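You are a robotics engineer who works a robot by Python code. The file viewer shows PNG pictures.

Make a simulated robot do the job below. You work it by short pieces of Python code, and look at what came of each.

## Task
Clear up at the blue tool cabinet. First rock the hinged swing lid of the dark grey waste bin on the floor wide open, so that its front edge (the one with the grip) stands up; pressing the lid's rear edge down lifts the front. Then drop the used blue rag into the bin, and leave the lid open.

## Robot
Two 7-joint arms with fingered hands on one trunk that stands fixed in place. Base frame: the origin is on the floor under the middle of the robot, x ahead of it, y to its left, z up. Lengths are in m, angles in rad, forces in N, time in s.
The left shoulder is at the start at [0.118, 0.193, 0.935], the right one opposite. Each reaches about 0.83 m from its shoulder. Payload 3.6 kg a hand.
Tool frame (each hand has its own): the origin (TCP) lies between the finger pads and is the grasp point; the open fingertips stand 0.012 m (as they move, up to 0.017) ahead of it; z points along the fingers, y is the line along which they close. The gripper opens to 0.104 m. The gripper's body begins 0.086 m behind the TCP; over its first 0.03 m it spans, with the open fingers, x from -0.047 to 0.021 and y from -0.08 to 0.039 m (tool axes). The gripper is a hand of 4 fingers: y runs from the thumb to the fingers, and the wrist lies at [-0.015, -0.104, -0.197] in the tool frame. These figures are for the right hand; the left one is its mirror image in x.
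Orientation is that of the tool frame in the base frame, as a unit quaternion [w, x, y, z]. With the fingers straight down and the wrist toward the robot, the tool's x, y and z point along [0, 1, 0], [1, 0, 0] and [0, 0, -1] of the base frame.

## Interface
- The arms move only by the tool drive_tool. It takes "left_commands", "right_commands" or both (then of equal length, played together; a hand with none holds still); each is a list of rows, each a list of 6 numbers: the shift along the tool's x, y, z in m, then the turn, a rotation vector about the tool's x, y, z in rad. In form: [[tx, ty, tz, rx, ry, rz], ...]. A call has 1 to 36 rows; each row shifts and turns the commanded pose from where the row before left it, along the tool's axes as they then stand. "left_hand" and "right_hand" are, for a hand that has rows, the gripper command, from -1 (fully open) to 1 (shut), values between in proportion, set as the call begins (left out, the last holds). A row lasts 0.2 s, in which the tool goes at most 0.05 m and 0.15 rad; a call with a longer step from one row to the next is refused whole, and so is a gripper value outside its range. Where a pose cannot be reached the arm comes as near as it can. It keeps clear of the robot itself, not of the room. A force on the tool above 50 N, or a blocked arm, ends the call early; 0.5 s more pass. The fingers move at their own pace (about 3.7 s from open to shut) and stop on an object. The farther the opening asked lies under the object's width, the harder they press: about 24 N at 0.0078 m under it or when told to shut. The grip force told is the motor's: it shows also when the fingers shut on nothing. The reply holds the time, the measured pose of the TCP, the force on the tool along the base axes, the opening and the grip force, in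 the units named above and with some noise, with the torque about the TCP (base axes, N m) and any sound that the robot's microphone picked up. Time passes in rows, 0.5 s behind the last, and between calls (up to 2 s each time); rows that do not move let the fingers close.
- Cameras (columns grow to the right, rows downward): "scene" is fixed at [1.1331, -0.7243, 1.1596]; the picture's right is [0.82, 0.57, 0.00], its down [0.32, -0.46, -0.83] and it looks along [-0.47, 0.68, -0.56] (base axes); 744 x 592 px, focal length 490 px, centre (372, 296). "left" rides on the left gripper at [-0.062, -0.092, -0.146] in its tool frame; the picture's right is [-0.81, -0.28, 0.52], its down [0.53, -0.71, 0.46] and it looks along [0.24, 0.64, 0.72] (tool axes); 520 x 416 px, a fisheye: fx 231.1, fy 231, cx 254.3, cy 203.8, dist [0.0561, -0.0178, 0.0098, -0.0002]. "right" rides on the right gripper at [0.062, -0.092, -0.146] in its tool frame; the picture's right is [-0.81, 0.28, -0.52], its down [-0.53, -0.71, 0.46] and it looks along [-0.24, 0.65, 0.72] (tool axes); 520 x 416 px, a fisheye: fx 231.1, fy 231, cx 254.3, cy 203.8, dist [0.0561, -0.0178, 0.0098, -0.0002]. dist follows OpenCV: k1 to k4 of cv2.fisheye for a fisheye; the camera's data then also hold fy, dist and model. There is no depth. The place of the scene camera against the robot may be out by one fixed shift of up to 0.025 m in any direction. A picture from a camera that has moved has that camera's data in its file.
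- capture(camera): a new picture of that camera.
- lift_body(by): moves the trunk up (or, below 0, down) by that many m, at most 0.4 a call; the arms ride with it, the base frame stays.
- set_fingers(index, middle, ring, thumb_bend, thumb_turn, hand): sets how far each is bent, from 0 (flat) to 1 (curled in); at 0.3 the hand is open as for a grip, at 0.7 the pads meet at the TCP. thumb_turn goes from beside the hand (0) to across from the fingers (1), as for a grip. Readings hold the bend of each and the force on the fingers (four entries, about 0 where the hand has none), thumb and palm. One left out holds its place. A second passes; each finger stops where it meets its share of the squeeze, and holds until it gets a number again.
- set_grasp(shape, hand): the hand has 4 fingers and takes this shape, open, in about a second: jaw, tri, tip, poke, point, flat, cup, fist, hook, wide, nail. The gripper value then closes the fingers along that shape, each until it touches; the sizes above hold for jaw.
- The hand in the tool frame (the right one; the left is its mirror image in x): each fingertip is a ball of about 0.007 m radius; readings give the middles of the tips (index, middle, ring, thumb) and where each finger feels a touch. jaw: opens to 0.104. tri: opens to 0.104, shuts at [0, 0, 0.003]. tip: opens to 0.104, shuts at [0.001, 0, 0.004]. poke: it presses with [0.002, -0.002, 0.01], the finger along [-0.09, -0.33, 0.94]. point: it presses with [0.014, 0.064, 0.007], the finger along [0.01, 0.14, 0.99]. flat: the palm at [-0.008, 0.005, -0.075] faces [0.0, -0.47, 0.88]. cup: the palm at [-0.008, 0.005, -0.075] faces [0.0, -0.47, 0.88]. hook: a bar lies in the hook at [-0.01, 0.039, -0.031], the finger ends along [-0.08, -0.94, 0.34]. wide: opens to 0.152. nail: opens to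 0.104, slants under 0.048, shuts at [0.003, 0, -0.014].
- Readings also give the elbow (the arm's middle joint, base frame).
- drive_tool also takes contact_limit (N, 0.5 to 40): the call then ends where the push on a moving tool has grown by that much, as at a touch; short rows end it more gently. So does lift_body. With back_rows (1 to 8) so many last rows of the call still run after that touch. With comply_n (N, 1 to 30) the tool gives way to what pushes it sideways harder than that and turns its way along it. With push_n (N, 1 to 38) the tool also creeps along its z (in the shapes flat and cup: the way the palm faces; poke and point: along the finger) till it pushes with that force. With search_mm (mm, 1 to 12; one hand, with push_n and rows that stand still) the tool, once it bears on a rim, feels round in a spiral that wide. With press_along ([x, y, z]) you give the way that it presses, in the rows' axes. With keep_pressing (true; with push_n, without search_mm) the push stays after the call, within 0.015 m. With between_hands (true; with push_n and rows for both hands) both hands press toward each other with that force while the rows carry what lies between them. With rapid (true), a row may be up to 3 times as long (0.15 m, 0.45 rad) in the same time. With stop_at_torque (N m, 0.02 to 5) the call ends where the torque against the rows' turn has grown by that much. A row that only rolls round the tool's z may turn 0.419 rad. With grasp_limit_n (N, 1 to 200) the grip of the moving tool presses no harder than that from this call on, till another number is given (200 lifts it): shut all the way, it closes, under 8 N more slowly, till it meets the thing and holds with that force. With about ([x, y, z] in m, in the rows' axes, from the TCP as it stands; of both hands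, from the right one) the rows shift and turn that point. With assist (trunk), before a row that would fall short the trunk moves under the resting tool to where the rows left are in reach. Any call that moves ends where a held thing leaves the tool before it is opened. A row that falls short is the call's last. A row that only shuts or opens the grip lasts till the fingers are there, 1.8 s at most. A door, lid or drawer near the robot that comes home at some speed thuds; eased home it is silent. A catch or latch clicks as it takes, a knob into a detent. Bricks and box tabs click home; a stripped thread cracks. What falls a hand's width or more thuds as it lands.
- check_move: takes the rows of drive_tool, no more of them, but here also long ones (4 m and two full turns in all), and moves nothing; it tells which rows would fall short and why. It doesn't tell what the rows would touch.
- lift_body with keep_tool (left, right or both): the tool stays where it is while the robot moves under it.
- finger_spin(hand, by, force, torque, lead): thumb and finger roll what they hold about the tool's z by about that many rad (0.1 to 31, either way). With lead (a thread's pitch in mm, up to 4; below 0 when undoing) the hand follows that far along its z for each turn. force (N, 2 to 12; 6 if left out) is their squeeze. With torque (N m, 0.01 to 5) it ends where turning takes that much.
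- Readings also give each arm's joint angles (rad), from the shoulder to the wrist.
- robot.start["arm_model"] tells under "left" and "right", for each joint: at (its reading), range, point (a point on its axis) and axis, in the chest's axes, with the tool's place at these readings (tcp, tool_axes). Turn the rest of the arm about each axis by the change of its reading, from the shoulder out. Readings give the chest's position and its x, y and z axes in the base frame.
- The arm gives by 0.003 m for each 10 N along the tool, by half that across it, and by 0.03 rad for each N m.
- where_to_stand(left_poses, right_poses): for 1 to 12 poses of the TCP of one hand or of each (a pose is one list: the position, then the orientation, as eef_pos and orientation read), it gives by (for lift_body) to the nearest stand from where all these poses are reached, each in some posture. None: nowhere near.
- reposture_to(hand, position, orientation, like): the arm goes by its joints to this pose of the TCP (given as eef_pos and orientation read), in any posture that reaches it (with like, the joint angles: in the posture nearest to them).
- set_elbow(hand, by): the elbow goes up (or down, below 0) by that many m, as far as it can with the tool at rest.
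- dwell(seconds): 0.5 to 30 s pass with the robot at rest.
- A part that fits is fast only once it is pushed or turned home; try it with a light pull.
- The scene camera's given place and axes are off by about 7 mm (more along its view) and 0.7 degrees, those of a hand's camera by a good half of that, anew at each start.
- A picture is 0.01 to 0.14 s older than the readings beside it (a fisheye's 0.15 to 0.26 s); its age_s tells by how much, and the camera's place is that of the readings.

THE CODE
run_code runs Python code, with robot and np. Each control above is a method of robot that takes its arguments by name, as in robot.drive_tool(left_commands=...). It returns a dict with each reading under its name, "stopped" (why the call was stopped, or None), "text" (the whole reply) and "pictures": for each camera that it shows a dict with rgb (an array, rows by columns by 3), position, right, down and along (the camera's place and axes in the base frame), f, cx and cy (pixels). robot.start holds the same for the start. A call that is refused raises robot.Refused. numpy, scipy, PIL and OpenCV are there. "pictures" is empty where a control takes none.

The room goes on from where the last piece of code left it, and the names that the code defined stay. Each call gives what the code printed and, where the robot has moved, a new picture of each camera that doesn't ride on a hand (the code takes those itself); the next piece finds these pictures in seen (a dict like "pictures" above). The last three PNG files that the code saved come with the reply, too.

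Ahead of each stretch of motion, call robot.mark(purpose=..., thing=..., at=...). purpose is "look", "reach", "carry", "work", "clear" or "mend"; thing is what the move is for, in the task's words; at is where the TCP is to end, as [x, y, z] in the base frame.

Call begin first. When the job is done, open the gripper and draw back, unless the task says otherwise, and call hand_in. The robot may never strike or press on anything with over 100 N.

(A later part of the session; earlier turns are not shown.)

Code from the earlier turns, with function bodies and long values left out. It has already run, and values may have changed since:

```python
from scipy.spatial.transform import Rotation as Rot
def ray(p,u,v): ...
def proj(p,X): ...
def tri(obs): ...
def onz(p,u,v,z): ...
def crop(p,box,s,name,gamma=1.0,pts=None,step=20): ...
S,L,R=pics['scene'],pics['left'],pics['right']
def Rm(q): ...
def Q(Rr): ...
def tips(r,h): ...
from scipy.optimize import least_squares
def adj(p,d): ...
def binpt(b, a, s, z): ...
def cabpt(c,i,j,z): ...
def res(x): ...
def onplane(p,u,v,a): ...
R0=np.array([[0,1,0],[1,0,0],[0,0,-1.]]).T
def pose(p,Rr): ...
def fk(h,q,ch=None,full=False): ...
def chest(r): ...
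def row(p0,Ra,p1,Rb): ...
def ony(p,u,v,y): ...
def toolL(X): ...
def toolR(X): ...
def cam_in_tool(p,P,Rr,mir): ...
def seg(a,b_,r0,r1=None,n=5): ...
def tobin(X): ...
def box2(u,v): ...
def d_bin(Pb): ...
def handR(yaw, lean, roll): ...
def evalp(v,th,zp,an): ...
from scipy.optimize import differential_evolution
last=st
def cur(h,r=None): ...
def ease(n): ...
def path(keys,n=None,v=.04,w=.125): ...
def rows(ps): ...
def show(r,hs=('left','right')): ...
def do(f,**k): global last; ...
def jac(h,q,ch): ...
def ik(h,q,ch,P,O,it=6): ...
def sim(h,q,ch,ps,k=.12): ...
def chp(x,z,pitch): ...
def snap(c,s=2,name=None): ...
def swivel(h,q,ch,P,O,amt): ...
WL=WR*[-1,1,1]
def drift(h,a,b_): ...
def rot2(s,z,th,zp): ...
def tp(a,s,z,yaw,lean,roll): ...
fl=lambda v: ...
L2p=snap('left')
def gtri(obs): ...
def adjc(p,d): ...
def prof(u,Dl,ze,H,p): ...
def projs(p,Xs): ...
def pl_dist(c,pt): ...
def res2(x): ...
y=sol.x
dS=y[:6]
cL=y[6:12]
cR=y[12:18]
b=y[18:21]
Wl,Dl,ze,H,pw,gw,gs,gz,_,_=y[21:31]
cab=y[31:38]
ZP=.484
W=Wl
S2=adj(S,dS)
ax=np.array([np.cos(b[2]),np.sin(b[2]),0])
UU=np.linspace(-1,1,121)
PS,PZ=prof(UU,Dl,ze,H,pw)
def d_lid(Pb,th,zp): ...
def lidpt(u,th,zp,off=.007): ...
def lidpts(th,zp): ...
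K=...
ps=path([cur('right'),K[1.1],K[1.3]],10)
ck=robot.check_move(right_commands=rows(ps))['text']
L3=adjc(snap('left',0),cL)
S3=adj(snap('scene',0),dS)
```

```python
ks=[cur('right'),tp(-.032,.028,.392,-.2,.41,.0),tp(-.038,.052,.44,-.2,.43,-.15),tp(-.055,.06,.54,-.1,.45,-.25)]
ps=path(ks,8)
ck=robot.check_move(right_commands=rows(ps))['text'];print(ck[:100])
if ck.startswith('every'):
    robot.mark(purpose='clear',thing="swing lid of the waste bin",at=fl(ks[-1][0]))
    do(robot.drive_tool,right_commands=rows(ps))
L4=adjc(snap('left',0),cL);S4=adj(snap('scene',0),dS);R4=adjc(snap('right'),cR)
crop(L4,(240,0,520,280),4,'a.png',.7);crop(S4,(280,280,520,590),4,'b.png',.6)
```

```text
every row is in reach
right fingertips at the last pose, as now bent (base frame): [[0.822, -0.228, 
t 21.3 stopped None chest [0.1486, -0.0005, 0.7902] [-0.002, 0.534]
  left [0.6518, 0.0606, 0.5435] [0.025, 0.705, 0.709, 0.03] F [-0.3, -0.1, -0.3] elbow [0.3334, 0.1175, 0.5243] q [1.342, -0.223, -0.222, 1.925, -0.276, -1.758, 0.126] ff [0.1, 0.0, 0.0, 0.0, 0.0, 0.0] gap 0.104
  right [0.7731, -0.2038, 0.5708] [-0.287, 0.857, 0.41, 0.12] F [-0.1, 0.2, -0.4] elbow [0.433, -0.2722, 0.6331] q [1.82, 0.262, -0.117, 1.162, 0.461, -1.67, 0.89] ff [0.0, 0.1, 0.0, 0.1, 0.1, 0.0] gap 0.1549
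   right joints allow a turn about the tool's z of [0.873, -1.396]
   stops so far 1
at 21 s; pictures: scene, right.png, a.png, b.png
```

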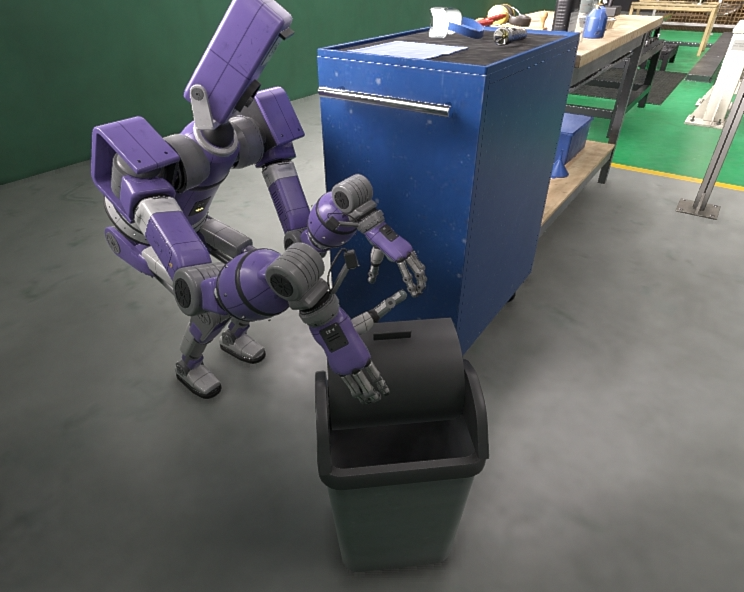

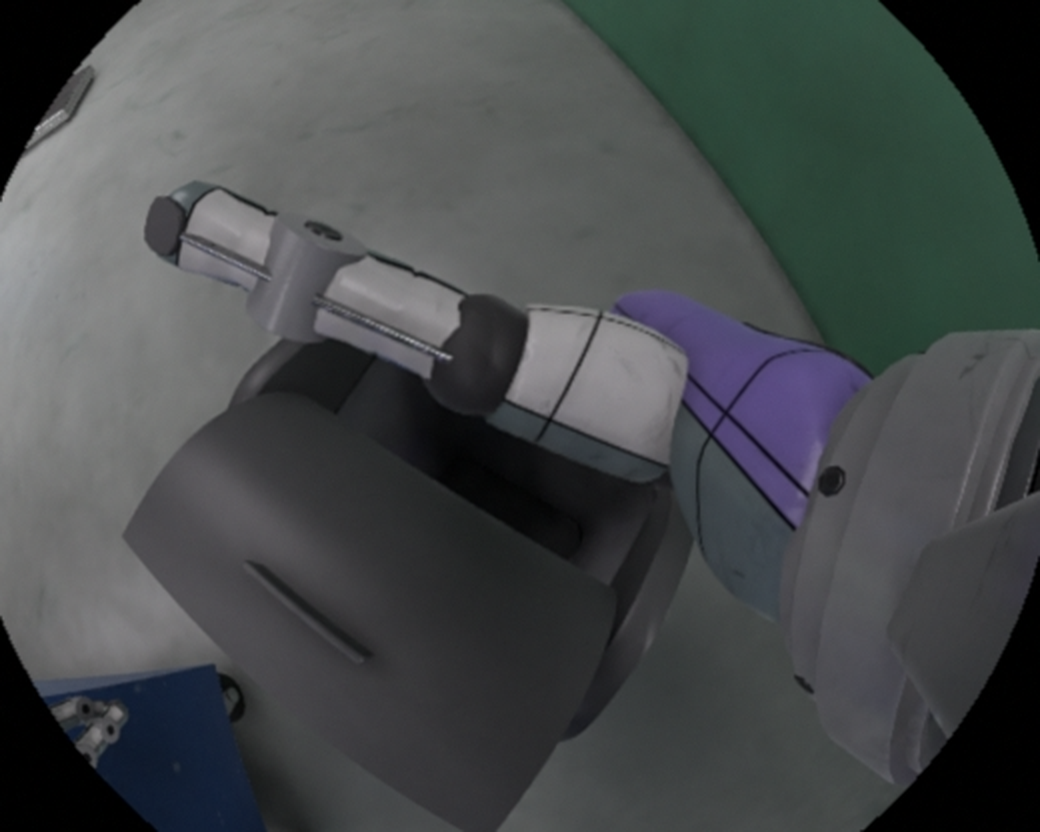

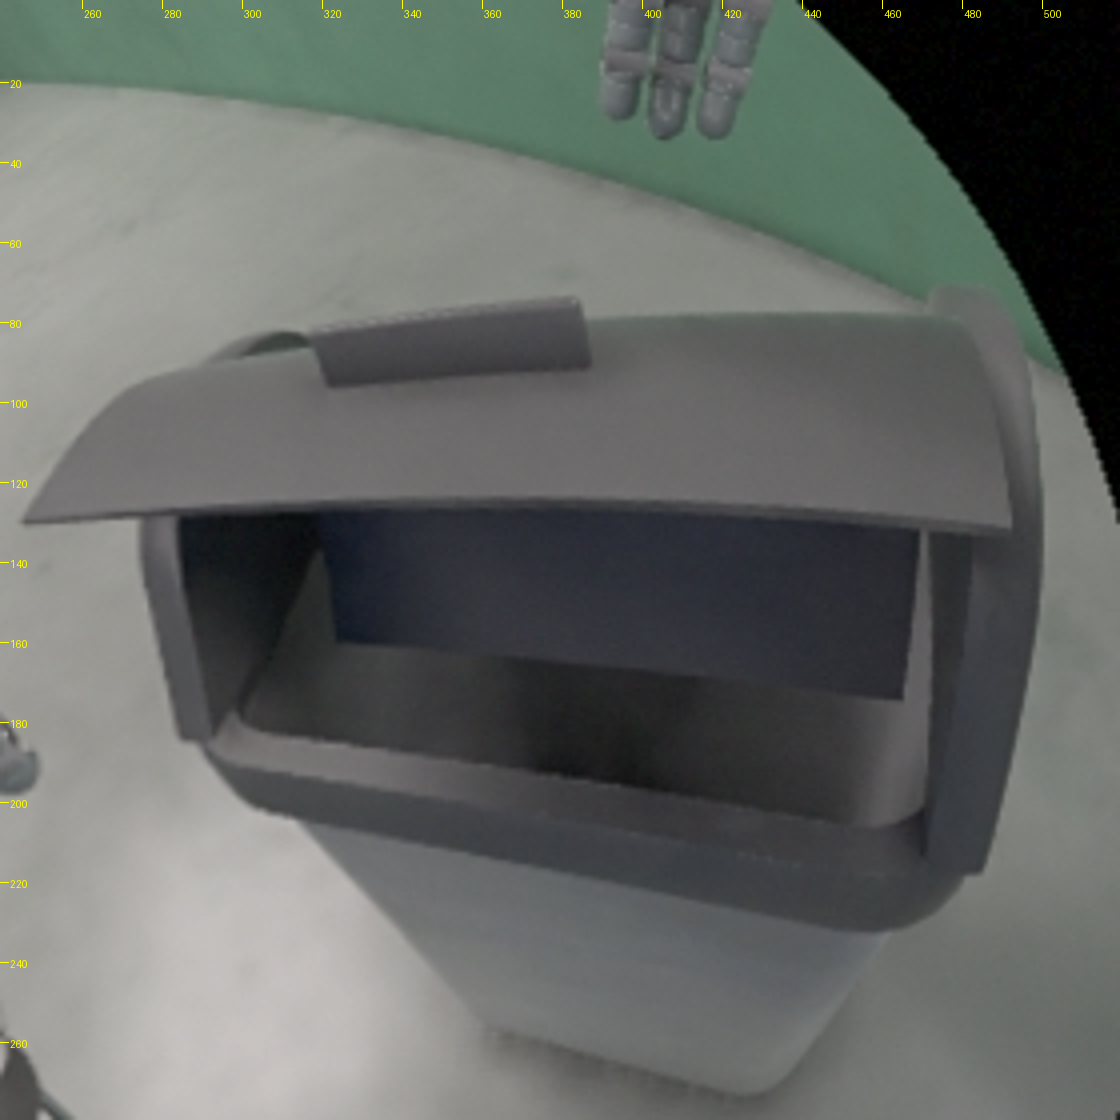

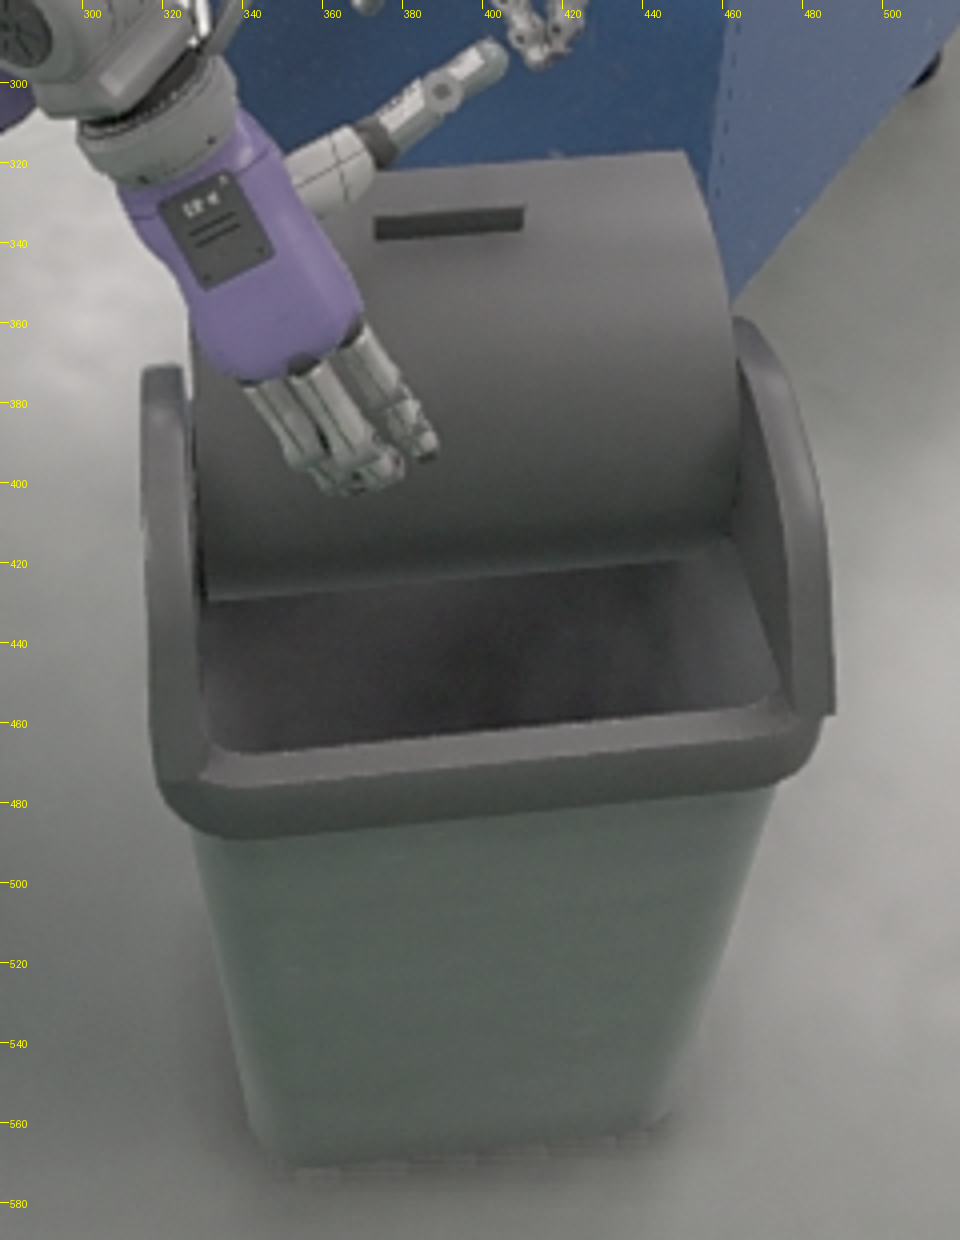

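```python
La,Sa=adjc(L2p,cL),S2
# frame features: before -> after
feat=[(La,(286.5,182.5),L4,(284,184)),(La,(489,201.5),L4,(485,217)),(Sa,(494,458.5),S4,(488,457.5))]
ref=[tobin(onz(p,*uv,.40))[0] for p,uv,_,_ in feat]
def res3(v):
    bb,th,zp=v[:3],v[3],v[4];o=[]
    def a(p,X,u,w): o.extend(proj(p,X)-[u,w])
    for r_,(_,_,p,uv) in zip(ref,feat):a(p,binpt(bb,*r_),*uv)
    F=rot2(-Dl,ze,th,zp);Rr=rot2(Dl,ze,th,zp);G=rot2(gs,gz,th,zp)
    a(L4,binpt(bb,Wl,*F),245,129.5);a(L4,binpt(bb,-Wl,*F),492.3,131);a(S4,binpt(bb,Wl,*F),450.3,317);a(S4,binpt(bb,-Wl,*F),324.7,326.5);a(R4,binpt(bb,Wl,*F),61.3,268)
    a(L4,binpt(bb,Wl,*Rr),323.5,159.5);a(L4,binpt(bb,-Wl,*Rr),465,174.5)
    a(L4,binpt(bb,gw,*G),317,82);a(L4,binpt(bb,-gw,*G),384.5,74);a(R4,binpt(bb,gw,*G),122.5,282.5);a(R4,binpt(bb,-gw,*G),181,329.5)
    return np.array(o)
s3=least_squares(res3,np.r_[b,1.1,ZP]);print(s3.x,s3.x[:3]-b,np.degrees(s3.x[3]),np.round(s3.fun,1))
b2=s3.x[:3]
def LR(yaw,pitch,roll=0): return Rot.from_rotvec([0,0,yaw]).as_matrix()@Rot.from_rotvec([0,-pitch,0]).as_matrix()@Rot.from_rotvec([roll,0,0]).as_matrix()@R0
for a_ in(0,-.03):
  for z in(.56,.62,.7,.85):
    for pit in(.5,.7,.9):
        P=binpt(b2,a_,.062,z);O=LR(-.6,pit)
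        print(a_,z,pit,P,round(np.linalg.norm(P+O@WL-[.162,.192,.775]),3),robot.check_move(left_commands=[row(*cur('left'),P,O)])['text'][:90].split('\n')[0])
```

```text
[ 0.7965 -0.1486  0.7146  1.0654  0.4831] [-0.0112  0.0088 -0.0589] 61.045379485989585 [-0.9  0.7 -0.1  1.   0.2 -0.7 -0.6 -1.6  0.2 -2.3  0.6  0.   0.7 -1.
 -0.3 -0.3  1.8 -1.7  0.  -2.3  0.7  1.3  0.2  1.9  0.1 -0.1 -0.6  1.7]
0 0.56 0.5 [ 0.8372 -0.1954  0.56  ] 0.602 every row is in reach
0 0.56 0.7 [ 0.8372 -0.1954  0.56  ] 0.589 every row is in reach
0 0.56 0.9 [ 0.8372 -0.1954  0.56  ] 0.589 every row is in reach
0 0.62 0.5 [ 0.8372 -0.1954  0.62  ] 0.596 every row is in reach
0 0.62 0.7 [ 0.8372 -0.1954  0.62  ] 0.579 every row is in reach
0 0.62 0.9 [ 0.8372 -0.1954  0.62  ] 0.574 every row is in reach
0 0.7 0.5 [ 0.8372 -0.1954  0.7   ] 0.597 every row is in reach
0 0.7 0.7 [ 0.8372 -0.1954  0.7   ] 0.575 every row is in reach
0 0.7 0.9 [ 0.8372 -0.1954  0.7   ] 0.563 every row is in reach
0 0.85 0.5 [ 0.8372 -0.1954  0.85  ] 0.627 left hand would fall short: row 1 (row 1: the arm is stretched; short by 0.033 m and 0.052
0 0.85 0.7 [ 0.8372 -0.1954  0.85  ] 0.596 every row is in reach
0 0.85 0.9 [ 0.8372 -0.1954  0.85  ] 0.574 every row is in reach
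-0.03 0.56 0.5 [ 0.8145 -0.2151  0.56  ] 0.592 every row is in reach
-0.03 0.56 0.7 [ 0.8145 -0.2151  0.56  ] 0.579 every row is in reach
-0.03 0.56 0.9 [ 0.8145 -0.2151  0.56  ] 0.578 every row is in reach
-0.03 0.62 0.5 [ 0.8145 -0.2151  0.62  ] 0.585 every row is in reach
-0.03 0.62 0.7 [ 0.8145 -0.2151  0.62  ] 0.568 every row is in reach
-0.03 0.62 0.9 [ 0.8145 -0.2151  0.62  ] 0.563 every row is in reach
-0.03 0.7 0.5 [ 0.8145 -0.2151  0.7   ] 0.587 every row is in reach
-0.03 0.7 0.7 [ 0.8145 -0.2151  0.7   ] 0.564 every row is in reach
-0.03 0.7 0.9 [ 0.8145 -0.2151  0.7   ] 0.553 every row is in reach
-0.03 0.85 0.5 [ 0.8145 -0.2151  0.85  ] 0.617 left hand would fall short: row 1 (row 1: joint 2 at its end (1 is at the shoulder); short
-0.03 0.85 0.7 [ 0.8145 -0.2151  0.85  ] 0.586 every row is in reach
-0.03 0.85 0.9 [ 0.8145 -0.2151  0.85  ] 0.564 every row is in reach
at 21 s; pictures: scene
```

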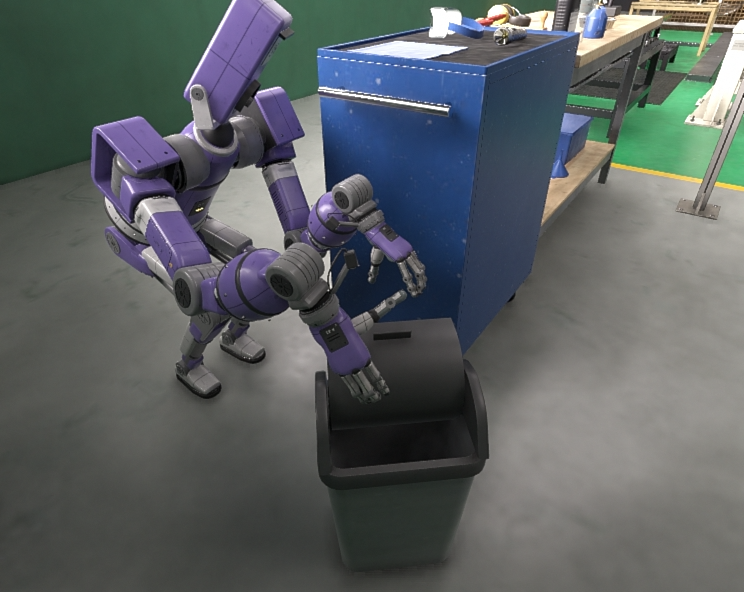

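```python
PR=np.array([.62,-.45,.62])
ps=path([cur('right'),(PR,R0)])
ck=robot.check_move(right_commands=rows(ps))['text'];print(ck[:100])
assert ck.startswith('every')
robot.mark(purpose='clear',thing="swing lid of the waste bin",at=fl(PR))
do(robot.drive_tool,right_commands=rows(ps),right_hand=-1)
robot.mark(purpose='reach',thing="used blue rag",at=fl(cur('left')[0]+[0,0,.52]))
do(robot.lift_body,by=0.2)
if not last['stopped'] and last['left_elbow'][1]<0.14:
    do(robot.lift_body,by=0.32)
print(last['chest axes'])
L5=adjc(snap('left'),cL)
```

```text
every row is in reach
right fingertips at the last pose, as now bent (base frame): [[0.678, -0.444, 
t 23.5 stopped None chest [0.1486, -0.0005, 0.7902] [-0.002, 0.534]
  left [0.6518, 0.0606, 0.5435] [0.025, 0.705, 0.709, 0.029] F [1.1, -0.7, -0.2] elbow [0.3334, 0.1175, 0.5243] q [1.342, -0.223, -0.222, 1.925, -0.276, -1.758, 0.126] ff [0.0, 0.0, 0.0, 0.1, 0.0, 0.1] gap 0.104
  right [0.6203, -0.4504, 0.6193] [0.0, 0.707, 0.707, 0.0] F [0.3, -0.1, -0.1] elbow [0.2997, -0.4316, 0.6263] q [1.433, 0.86, 0.166, 1.669, 0.867, -1.716, -0.033] ff [0.0, 0.1, 0.0, 0.0, 0.0, 0.0] gap 0.0976
   right joints allow a turn about the tool's z of [2.793, -1.396]
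   stops so far 1
t 26.6 stopped None chest [0.0921, 0.0001, 0.9863] [-0.202, 0.334]
  left [0.6517, 0.0604, 0.7424] [0.029, 0.704, 0.709, 0.028] F [-0.1, 0.1, -0.5] elbow [0.3099, 0.1104, 0.7472] q [1.321, -0.258, -0.131, 1.695, -0.272, -1.632, 0.098] ff [0.1, 0.0, 0.1, 0.0, 0.0, 0.0] gap 0.104
  right [0.6182, -0.4488, 0.8197] [0.0, 0.708, 0.706, 0.002] F [-0.5, 0.2, -0.8] elbow [0.2724, -0.4281, 0.854] q [1.503, 0.871, -0.089, 1.435, 0.874, -1.581, -0.044] ff [0.0, 0.0, 0.0, 0.0, 0.1, 0.0] gap 0.0976
   stops so far 1
t 31.2 stopped None chest [-0.0029, -0.0, 1.3035] [-0.522, 0.014]
  left [0.6517, 0.0606, 1.0615] [0.025, 0.703, 0.711, 0.029] F [0.4, 0.0, 0.6] elbow [0.2696, 0.1229, 1.1331] q [1.079, -0.223, -0.072, 1.175, -0.222, -1.374, 0.162] ff [0.0, 0.0, 0.0, 0.0, 0.1, 0.0] gap 0.104
  right [0.6196, -0.4488, 1.1381] [-0.003, 0.707, 0.707, 0.002] F [0.2, -0.4, 0.0] elbow [0.2598, -0.3751, 1.2336] q [1.363, 0.654, -0.251, 0.862, 0.705, -1.405, -0.251] ff [0.0, 0.0, 0.0, 0.0, 0.0, 0.0] gap 0.0976
   stops so far 1
[[0.9834, 0.0, -0.1812], [0.0, 1.0, 0.0001], [0.1812, -0.0001, 0.9834]]
at 31 s; pictures: scene, left.png
```

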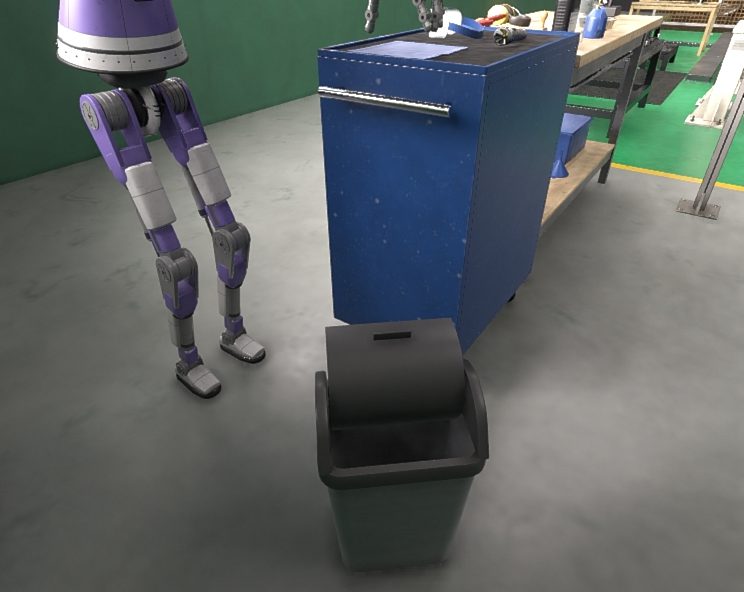

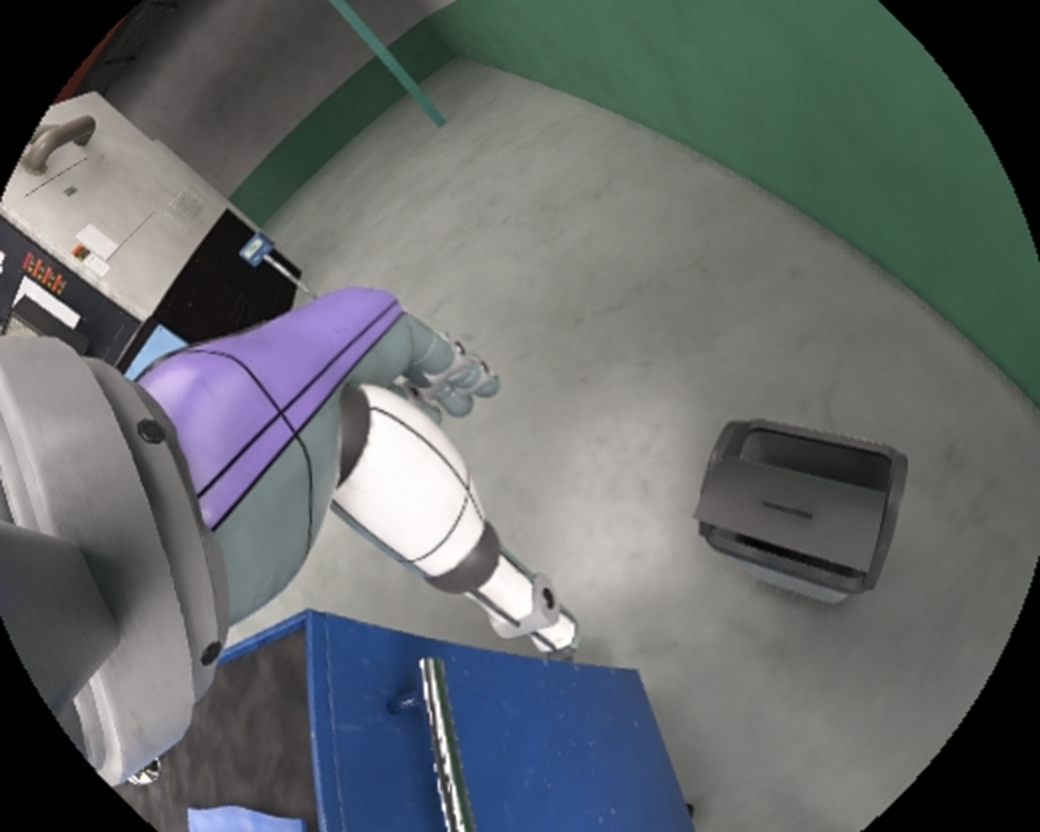

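```python
print(proj(L5,cabpt(cab,0,0,cab[6])),tri([(L5,156,304.5),(S2,485.5,66)]))
X,e=tri([(L5,93.8,404),(S2,467.5,47)]);print(X,e)
print(onz(L5,151.5,410,X[2]),[onz(S2,u,v,X[2]) for u,v in[(394,40.5),(467.5,47),(425,58.5),(346,50.5)]])
print('goggles',onz(S2,437,37.5,X[2]),onz(S2,477,38,X[2]),'torch',onz(S2,502,44.5,X[2]))
Pg=np.array([.39,.44,1.03]);Og=LR(.5,0)
ps=path([cur('left'),(np.array([.48,.32,1.06]),LR(.3,.02)),(Pg,Og)])
print(len(ps),robot.check_move(left_commands=rows(ps))['text'][:200])
for k in(0,.12):
    qs=sim('left',last['left_joint angles'],chest(last),ps[1:]+[(Pg-[0,0,.065],Og)],k)
    for q in qs[::3]+qs[-1:]:print(q,fk('left',q,chest(last),True)[2][3])
```

```text
[156.711  304.7305] (array([0.7075, 0.309 , 0.9699]), [array([0.4, 0.2]), array([ 0.2, -0.3])])
[0.5462 0.5615 0.9663] [array([0.9, 0.5]), array([ 0.5, -0.7])]
[0.5395 0.3443 0.9663] [array([0.3285, 0.5489, 0.9663]), array([0.5508, 0.549 , 0.9663]), array([0.5478, 0.3377, 0.9663]), array([0.3267, 0.3335, 0.9663])]
goggles [0.3977 0.6682 0.9663] [0.4976 0.7199 0.9663] torch [0.6065 0.638  0.9663]
14 every row is in reach
left fingertips at the last pose, as now bent (base frame): [[0.444, 0.462, 1.027], [0.437, 0.478, 1.026], [0.43, 0.493, 1.03], [0.339, 0.412, 1.028]]
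[ 1.035  -0.2021 -0.0619  1.2706 -0.2172 -1.426   0.1429] [0.2659 0.1282 1.121 ]
[ 0.8582 -0.0861  0.0318  1.6574 -0.1748 -1.6338  0.0605] [0.2341 0.1667 1.0756]
[ 0.7355  0.033   0.1903  1.9094 -0.0986 -1.7797 -0.0147] [0.2049 0.2084 1.0498]
[ 0.6255  0.1443  0.4089  2.0535 -0.0054 -1.8584 -0.0779] [0.1727 0.249  1.034 ]
[ 0.503   0.2083  0.6317  2.0852  0.0764 -1.8259 -0.1256] [0.1343 0.2741 1.021 ]
[ 0.3882  0.1312  0.6524  2.0067  0.0802 -1.6112 -0.1409] [0.1023 0.2511 1.0041]
[ 1.0365 -0.1825 -0.0899  1.2706 -0.1931 -1.4303  0.1639] [0.2669 0.1334 1.1206]
[ 0.8598  0.0102 -0.0639  1.6573 -0.0797 -1.6469  0.1635] [0.2351 0.1939 1.0751]
[ 0.7134  0.2175  0.0468  1.9094  0.0714 -1.7824  0.1891] [0.1961 0.2613 1.0522]
[ 0.5322  0.4123  0.2397  2.0534  0.2402 -1.8226  0.2341] [0.1405 0.324  1.0437]
[ 0.2996  0.5243  0.4576  2.0851  0.3634 -1.7387  0.2681] [0.0737 0.36   1.0412]
[ 0.181   0.4623  0.4337  2.0066  0.3166 -1.5286  0.2641] [0.043  0.3428 1.0261]
at 34 s; pictures: scene
```

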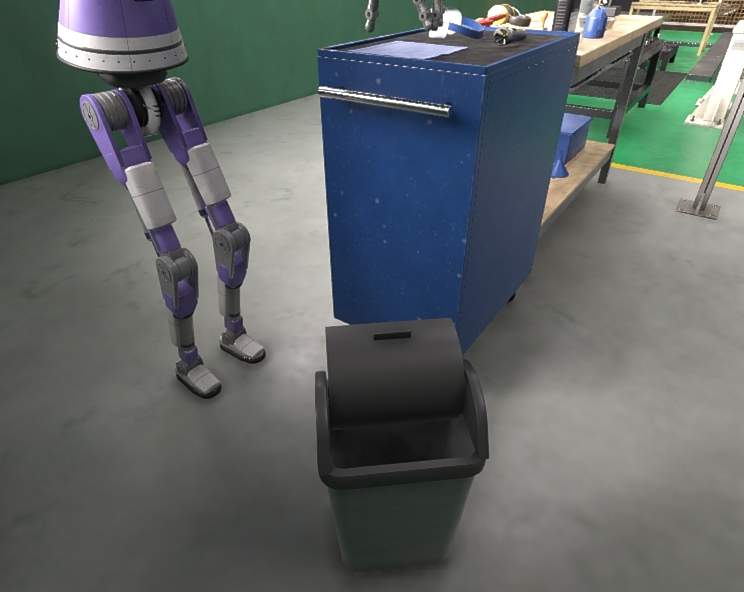

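```python
def cab_clear(q,ch):
    pts=fk('left',q,ch,True)[2]
    sp=np.array(seg(pts[1],pts[3],.05,.058,6)+seg(pts[3],pts[4],.058,.058,3)+seg(pts[4],pts[5],.065,.055,6))
    lo,hi=np.array([.23,.305,.12]),np.array([.71,.985,.97])
    d=np.linalg.norm(np.maximum(np.maximum(lo-sp[:,:3],sp[:,:3]-hi),0),axis=1)-sp[:,3]
    lo,hi=np.array([.30,.238,.87]),np.array([.67,.305,.90])
    d2=np.linalg.norm(np.maximum(np.maximum(lo-sp[:,:3],sp[:,:3]-hi),0),axis=1)-sp[:,3]
    return round(min(d.min(),d2.min()),3)
Pg=np.array([.477,.412,1.005]);Og=LR(.72,0)
ps=path([cur('left'),(np.array([.51,.345,1.055]),LR(.55,.02)),(Pg,Og)])
ck=robot.check_move(left_commands=rows(ps))['text'];print(len(ps),ck[:200])
cl=[]
for k in(0,.12,.4):
    qs=sim('left',last['left_joint angles'],chest(last),ps[1:]+[(Pg-[0,0,.04],Og)],k)
    cl+=[cab_clear(q,chest(last)) for q in qs];print(np.array(cl[-len(qs):]),qs[-1])
if ck.startswith('every') and min(cl)>.015:
    robot.mark(purpose='reach',thing="used blue rag",at=fl(Pg))
    prev=last
    do(robot.drive_tool,left_commands=rows(ps),left_hand=-.45);print(drift('left',prev,last))
    L6=adjc(snap('left'),cL);S6=adj(snap('scene',0),dS);crop(S6,(310,0,590,130),5,'a.png',1.0,tips(last,'left'))
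    print(last['left_fingertips'])
```

```text
13 every row is in reach
left fingertips at the last pose, as now bent (base frame): [[0.525, 0.446, 1.002], [0.515, 0.459, 1.001], [0.504, 0.472, 1.005], [0.433, 0.373, 1.003]]
[0.175 0.154 0.137 0.12  0.106 0.092 0.08  0.069 0.059 0.051 0.044 0.037
 0.022] [ 0.5789  0.1136  0.422   1.7572 -0.2228 -1.5325  0.2035]
[0.171 0.145 0.122 0.101 0.082 0.066 0.052 0.044 0.04  0.039 0.041 0.039
 0.023] [ 0.4996  0.3485  0.2152  1.7571 -0.0255 -1.5655  0.467 ]
[0.162 0.13  0.103 0.081 0.064 0.053 0.049 0.051 0.055 0.06  0.06  0.058
 0.037] [ 0.4724  0.5231  0.0667  1.7571  0.117  -1.5568  0.6562]
t 38.6 stopped None chest [-0.0032, -0.0, 1.3036] [-0.522, 0.014]
  left [0.4782, 0.4143, 1.0056] [0.003, 0.416, 0.91, 0.0] F [0.4, 0.6, 0.6] elbow [0.136, 0.3553, 1.0618] q [0.536, 0.538, 0.087, 1.803, 0.141, -1.658, 0.62] ff [0.1, 0.0, 0.1, 0.0, 0.1, 0.1] gap 0.0754
  right [0.6198, -0.4499, 1.1397] [-0.001, 0.707, 0.707, 0.004] F [0.3, 0.5, 0.3] elbow [0.2595, -0.3805, 1.2311] q [1.365, 0.656, -0.25, 0.866, 0.705, -1.405, -0.251] ff [0.0, 0.0, 0.2, 0.0, 0.0, 0.1] gap 0.0976
   left joints allow a turn about the tool's z of [2.443, -2.269]
   stops so far 1
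(np.float64(1.0139486418191157), np.float64(0.7550221861026364))
[[-0.0062, 0.0454, 0.0032], [0.0106, 0.0449, 0.0039], [0.0272, 0.0455, 0.0], [-0.0002, -0.0447, 0.0026]]
at 40 s; pictures: scene, left.png, a.png
```

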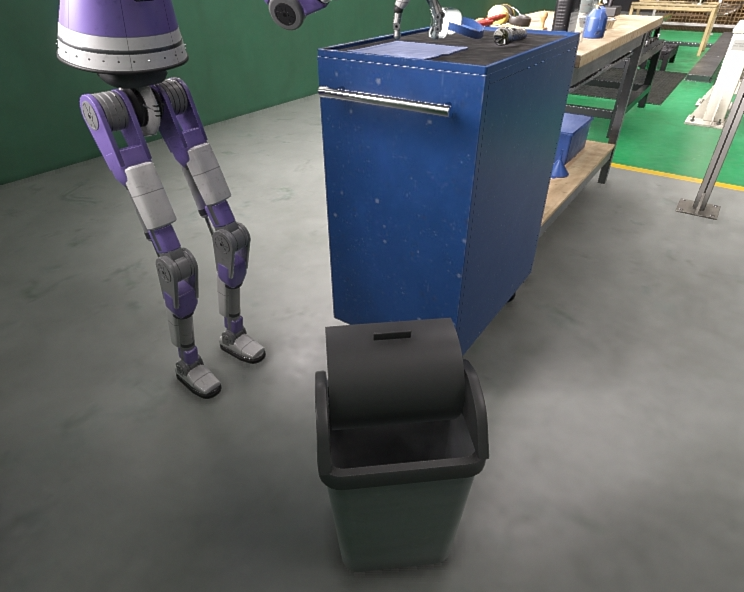

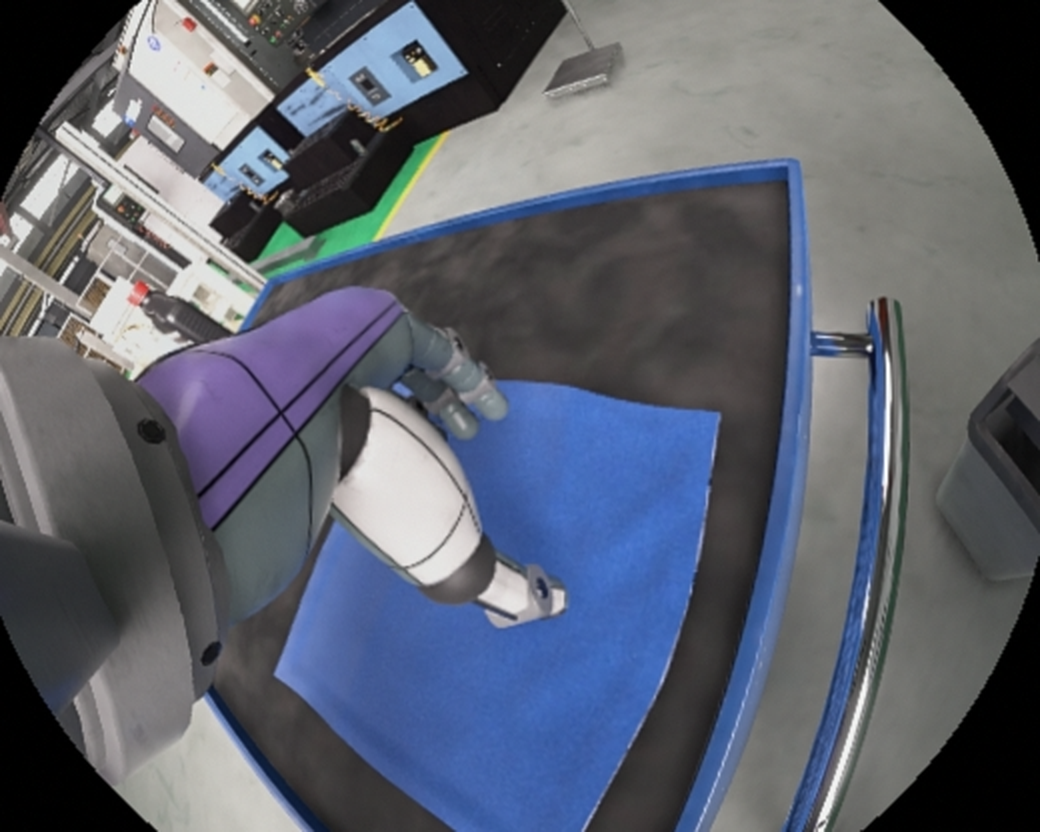

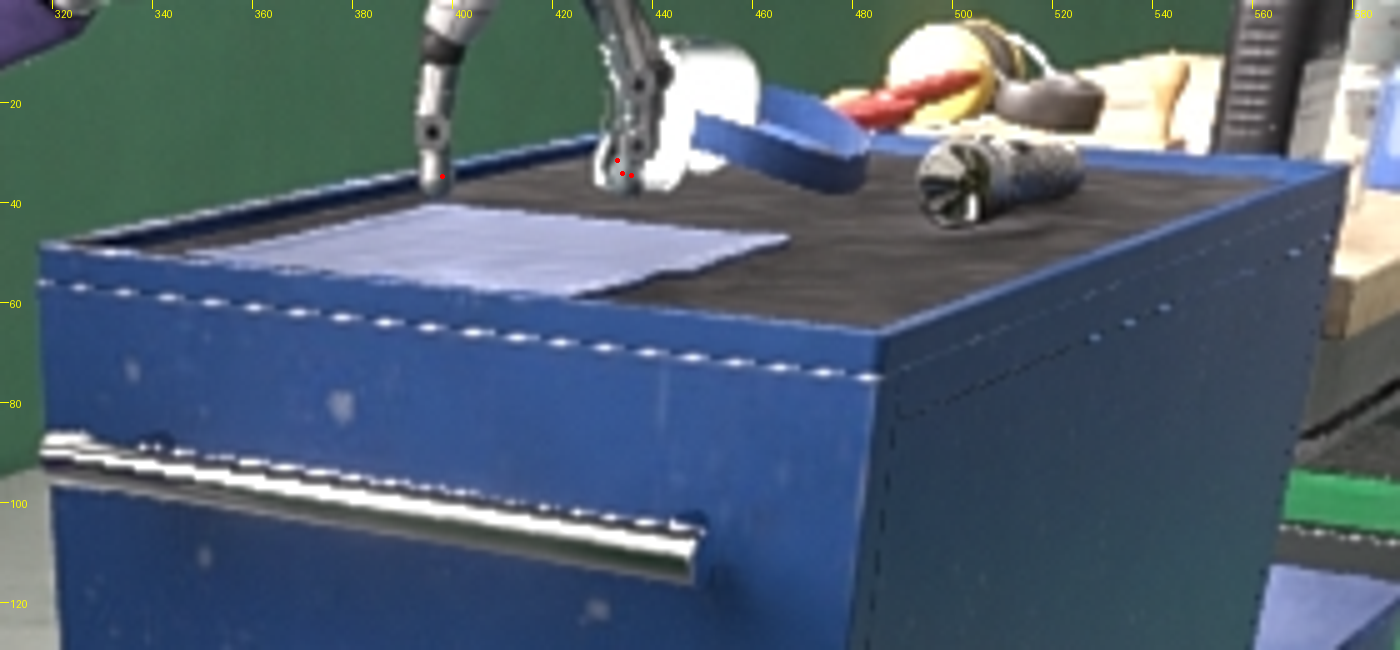

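```python
print(tri([(L6,360,205.5),(L5,151.5,410)]),tri([(L6,137,337),(S2,394,40.5)]),tips(last,'left'))
robot.mark(purpose='reach',thing="used blue rag",at=[.477,.412,.972])
do(robot.drive_tool,left_commands=rows(path([cur('left'),(np.array([.477,.412,.962]),Og)],9)),contact_limit=3)
L7=adjc(snap('left'),cL)
```

```text
(array([0.5381, 0.3491, 0.962 ]), [array([-0.5, -1.7]), array([0.7, 0.8])]) (array([0.3167, 0.5727, 0.9638]), [array([0.5, 2.1]), array([ 1. , -0.3])]) [[0.5166 0.4393 1.0025]
 [0.5052 0.4517 1.0018]
 [0.4948 0.4646 1.0056]
 [0.4445 0.3849 1.0029]]
t 42.0 stopped stopped in row 8 (left hand): the force on the tool changed by as much as was asked; the commanded pose now lies on the row's line, as far along as the tool got chest [-0.0028, -0.0, 1.303] [-0.522, 0.015]
  left [0.4759, 0.4113, 0.9742] [0.004, 0.412, 0.911, 0.001] F [0.3, -0.9, 1.0] elbow [0.1214, 0.3516, 1.0524] q [0.482, 0.527, 0.07, 1.777, 0.12, -1.58, 0.658] ff [0.0, 0.1, 0.0, 0.1, 0.1, 0.0] gap 0.0752
  right [0.6187, -0.45, 1.1398] [-0.001, 0.707, 0.707, 0.004] F [0.7, -0.6, -0.9] elbow [0.2541, -0.3764, 1.2293] q [1.363, 0.658, -0.25, 0.871, 0.705, -1.408, -0.248] ff [0.0, 0.0, 0.1, 0.1, 0.1, 0.0] gap 0.0976
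   left joints allow a turn about the tool's z of [2.443, -2.094]
   stops so far 1
   stopped in row 8 (left hand) the force on the tool changed by as much as was asked; the commanded pose now lies on the row's line, as far along as the tool got
at 42 s; pictures: scene, left.png
```

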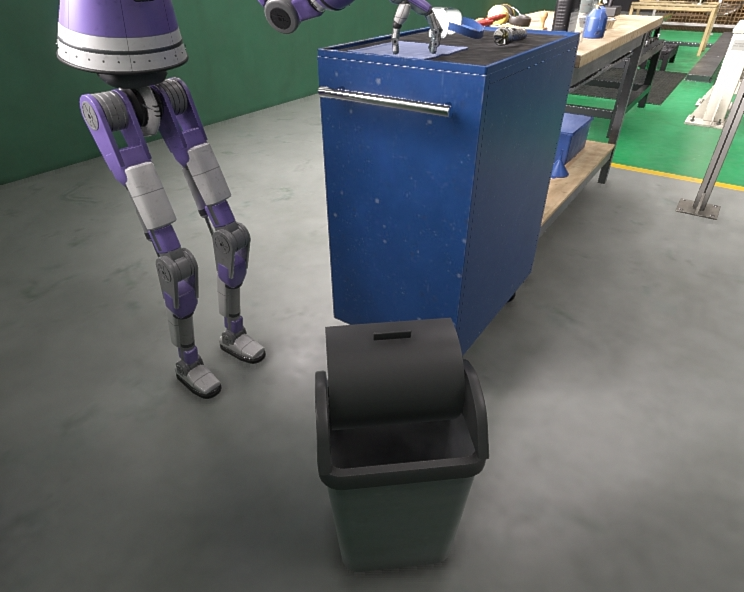

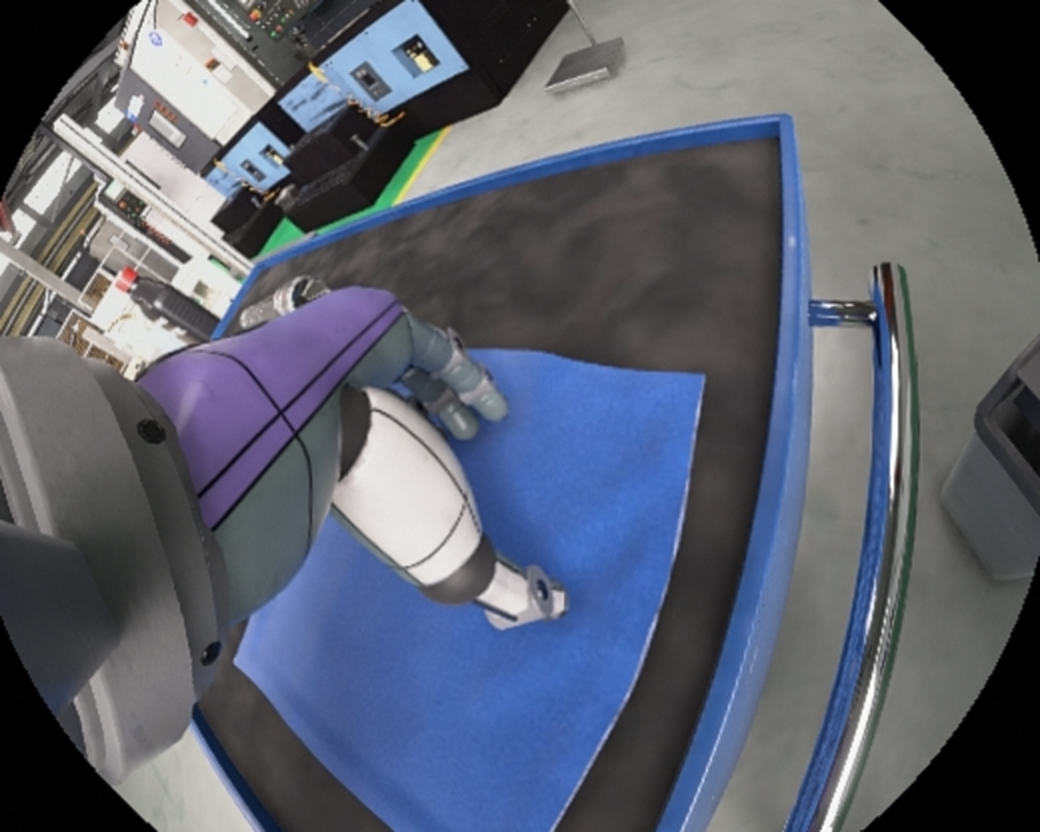

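```python
Z=[0.]*6
robot.mark(purpose='reach',thing="used blue rag",at=[.476,.411,.972])
do(robot.drive_tool,left_commands=[Z]*3,push_n=5)
do(robot.drive_tool,left_commands=[Z]*14,push_n=5,left_hand=1)
print(last['left_fingertips'],last['left_gripper_force'])
L7=adjc(snap('left'),cL);S6=adj(snap('scene',0),dS);crop(S6,(310,0,590,130),5,'a.png',1.0)
```

```text
t 43.2 stopped None chest [-0.003, -0.0001, 1.3031] [-0.522, 0.015]
  left [0.4755, 0.4106, 0.9742] [0.001, 0.411, 0.912, 0.002] F [0.1, 0.6, 5.3] elbow [0.1214, 0.3507, 1.0503] q [0.485, 0.527, 0.066, 1.773, 0.117, -1.581, 0.658] ff [0.0, 0.0, 0.0, 0.0, 0.1, 0.0] gap 0.0754
  right [0.6185, -0.4502, 1.1398] [-0.001, 0.707, 0.707, 0.004] F [-0.5, 0.2, 0.0] elbow [0.2541, -0.3764, 1.2293] q [1.363, 0.658, -0.25, 0.871, 0.705, -1.408, -0.25] ff [0.0, 0.0, 0.0, 0.0, 0.0, 0.1] gap 0.0976
   left_mean force [0.63, 0.32, 2.82]
   right_mean force [0.01, -0.13, 0.2]
   left joints allow a turn about the tool's z of [2.443, -2.094]
   stops so far 1
t 49.6 stopped None chest [-0.003, -0.0002, 1.3031] [-0.522, 0.015]
  left [0.4756, 0.4107, 0.9754] [0.0, 0.411, 0.912, 0.001] F [0.5, 0.5, 4.3] elbow [0.1214, 0.3507, 1.0503] q [0.485, 0.527, 0.068, 1.777, 0.12, -1.587, 0.656] ff [0.0, 0.0, 0.0, 0.1, 0.0, 0.0] gap 0.0001
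  right [0.6185, -0.4502, 1.1398] [-0.001, 0.707, 0.707, 0.004] F [-0.2, 0.4, 0.0] elbow [0.2541, -0.3764, 1.2293] q [1.363, 0.658, -0.25, 0.871, 0.705, -1.408, -0.248] ff [0.0, 0.1, 0.0, 0.0, 0.0, 0.0] gap 0.0976
   left_mean force [-0.53, 0.42, 4.8]
   right_mean force [0.05, -0.02, 0.12]
   left joints allow a turn about the tool's z of [2.443, -2.094]
   stops so far 1
[[-0.0074, 0.0051, 0.0052], [0.0138, 0.0032, 0.004], [0.0284, 0.0003, 0.0001], [0.0004, -0.0137, 0.0051]] 24.3
at 50 s; pictures: scene, left.png, a.png
```

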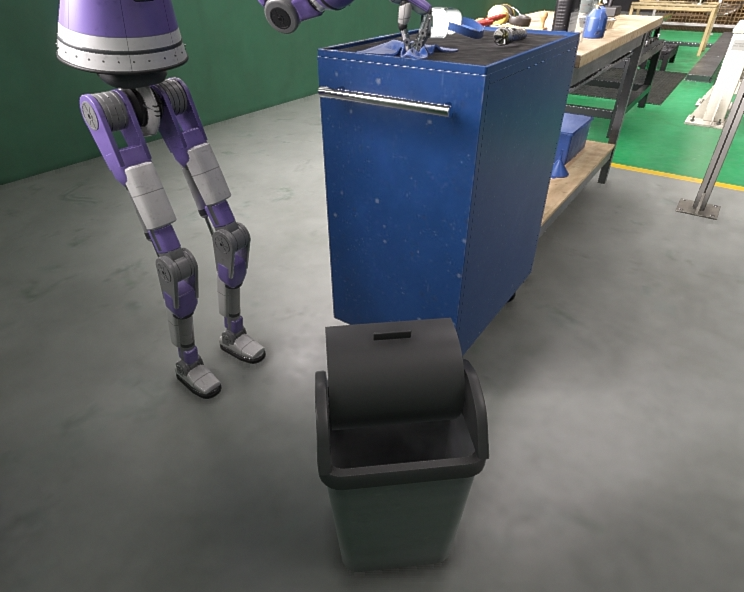

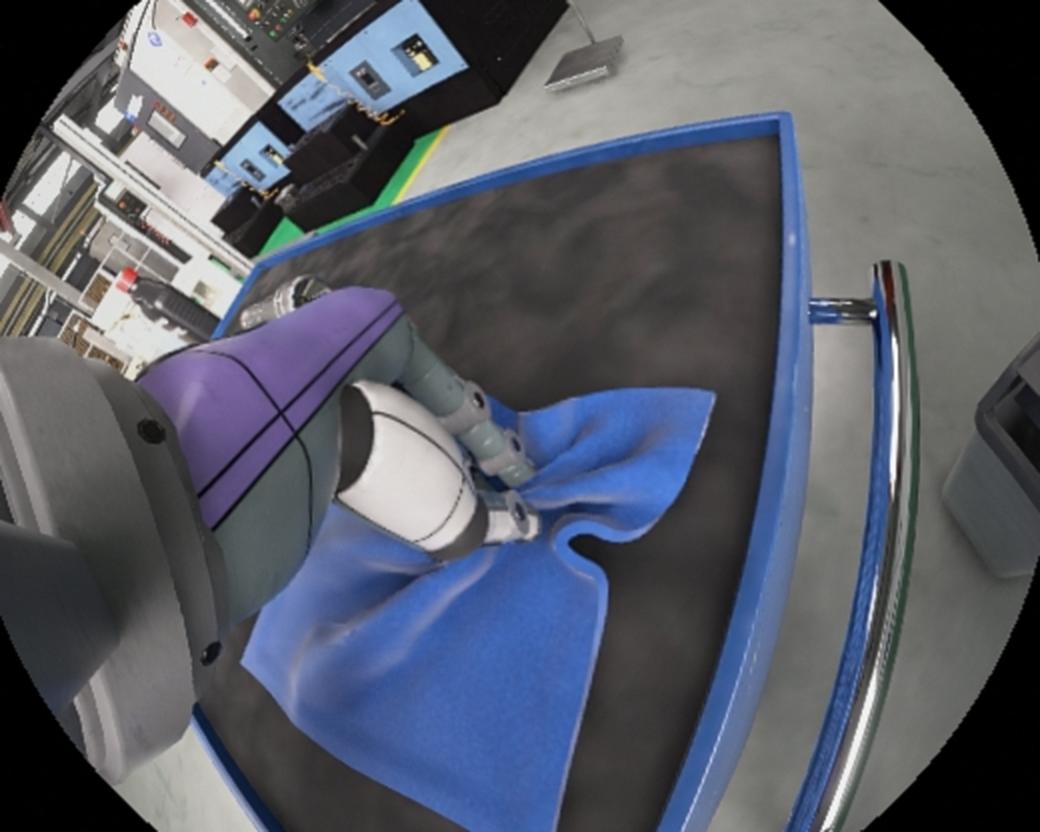

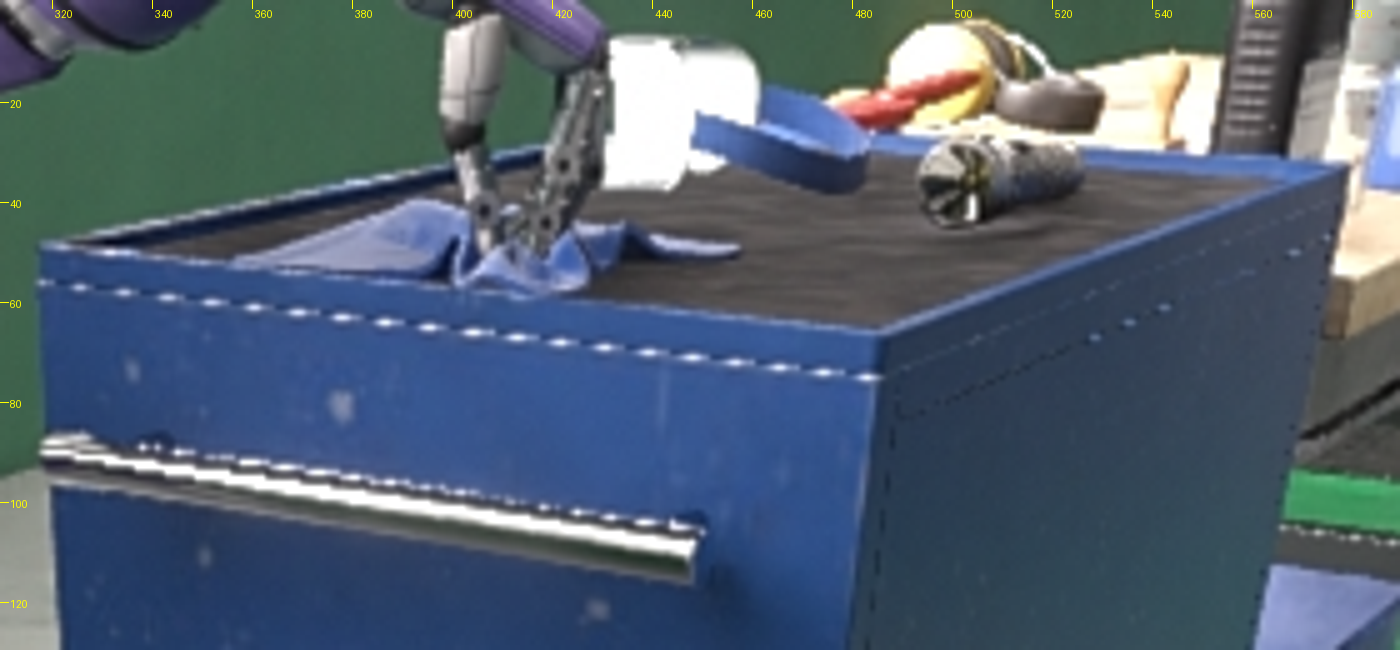

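```python
Pu=np.array([.51,.40,1.21])
ps=path([cur('left'),(np.array([.478,.412,1.03]),LR(.7,.05)),(Pu,LR(.42,.5))],11)
ck=robot.check_move(left_commands=rows(ps))['text'];print(ck[:100])
assert ck.startswith('every')
robot.mark(purpose='carry',thing="used blue rag",at=fl(Pu))
do(robot.drive_tool,left_commands=rows(ps))
print(last['left_fingertips'],last['left_gripper_force'])
L7=adjc(snap('left'),cL);S6=adj(snap('scene',0),dS);crop(S6,(310,0,590,130),5,'a.png',1.0)
```

```text
every row is in reach
left fingertips at the last pose, as now bent (base frame): [[0.519, 0.397, 1.
t 55.3 stopped None chest [-0.0025, 0.0001, 1.303] [-0.521, 0.015]
  left [0.5115, 0.3989, 1.2079] [0.134, 0.529, 0.812, 0.207] F [0.0, 0.3, -0.7] elbow [0.1624, 0.3868, 1.1023] q [0.705, 0.672, 0.106, 2.096, 0.246, -1.564, 0.445] ff [0.0, 0.0, 0.1, 0.1, 0.1, 0.0] gap 0.0001
  right [0.6189, -0.4499, 1.1398] [0.0, 0.707, 0.707, 0.004] F [0.1, -0.2, 0.5] elbow [0.2541, -0.3764, 1.2293] q [1.363, 0.658, -0.25, 0.871, 0.705, -1.408, -0.248] ff [0.0, 0.0, 0.0, 0.0, 0.0, 0.0] gap 0.0976
   left joints allow a turn about the tool's z of [3.84, -3.491]
   stops so far 1
[[-0.0074, 0.0061, 0.0047], [0.0141, 0.0045, 0.0049], [0.0284, 0.0003, 0.0001], [-0.0022, -0.0122, 0.0043]] 23.8
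at 56 s; pictures: scene, left.png, a.png
```

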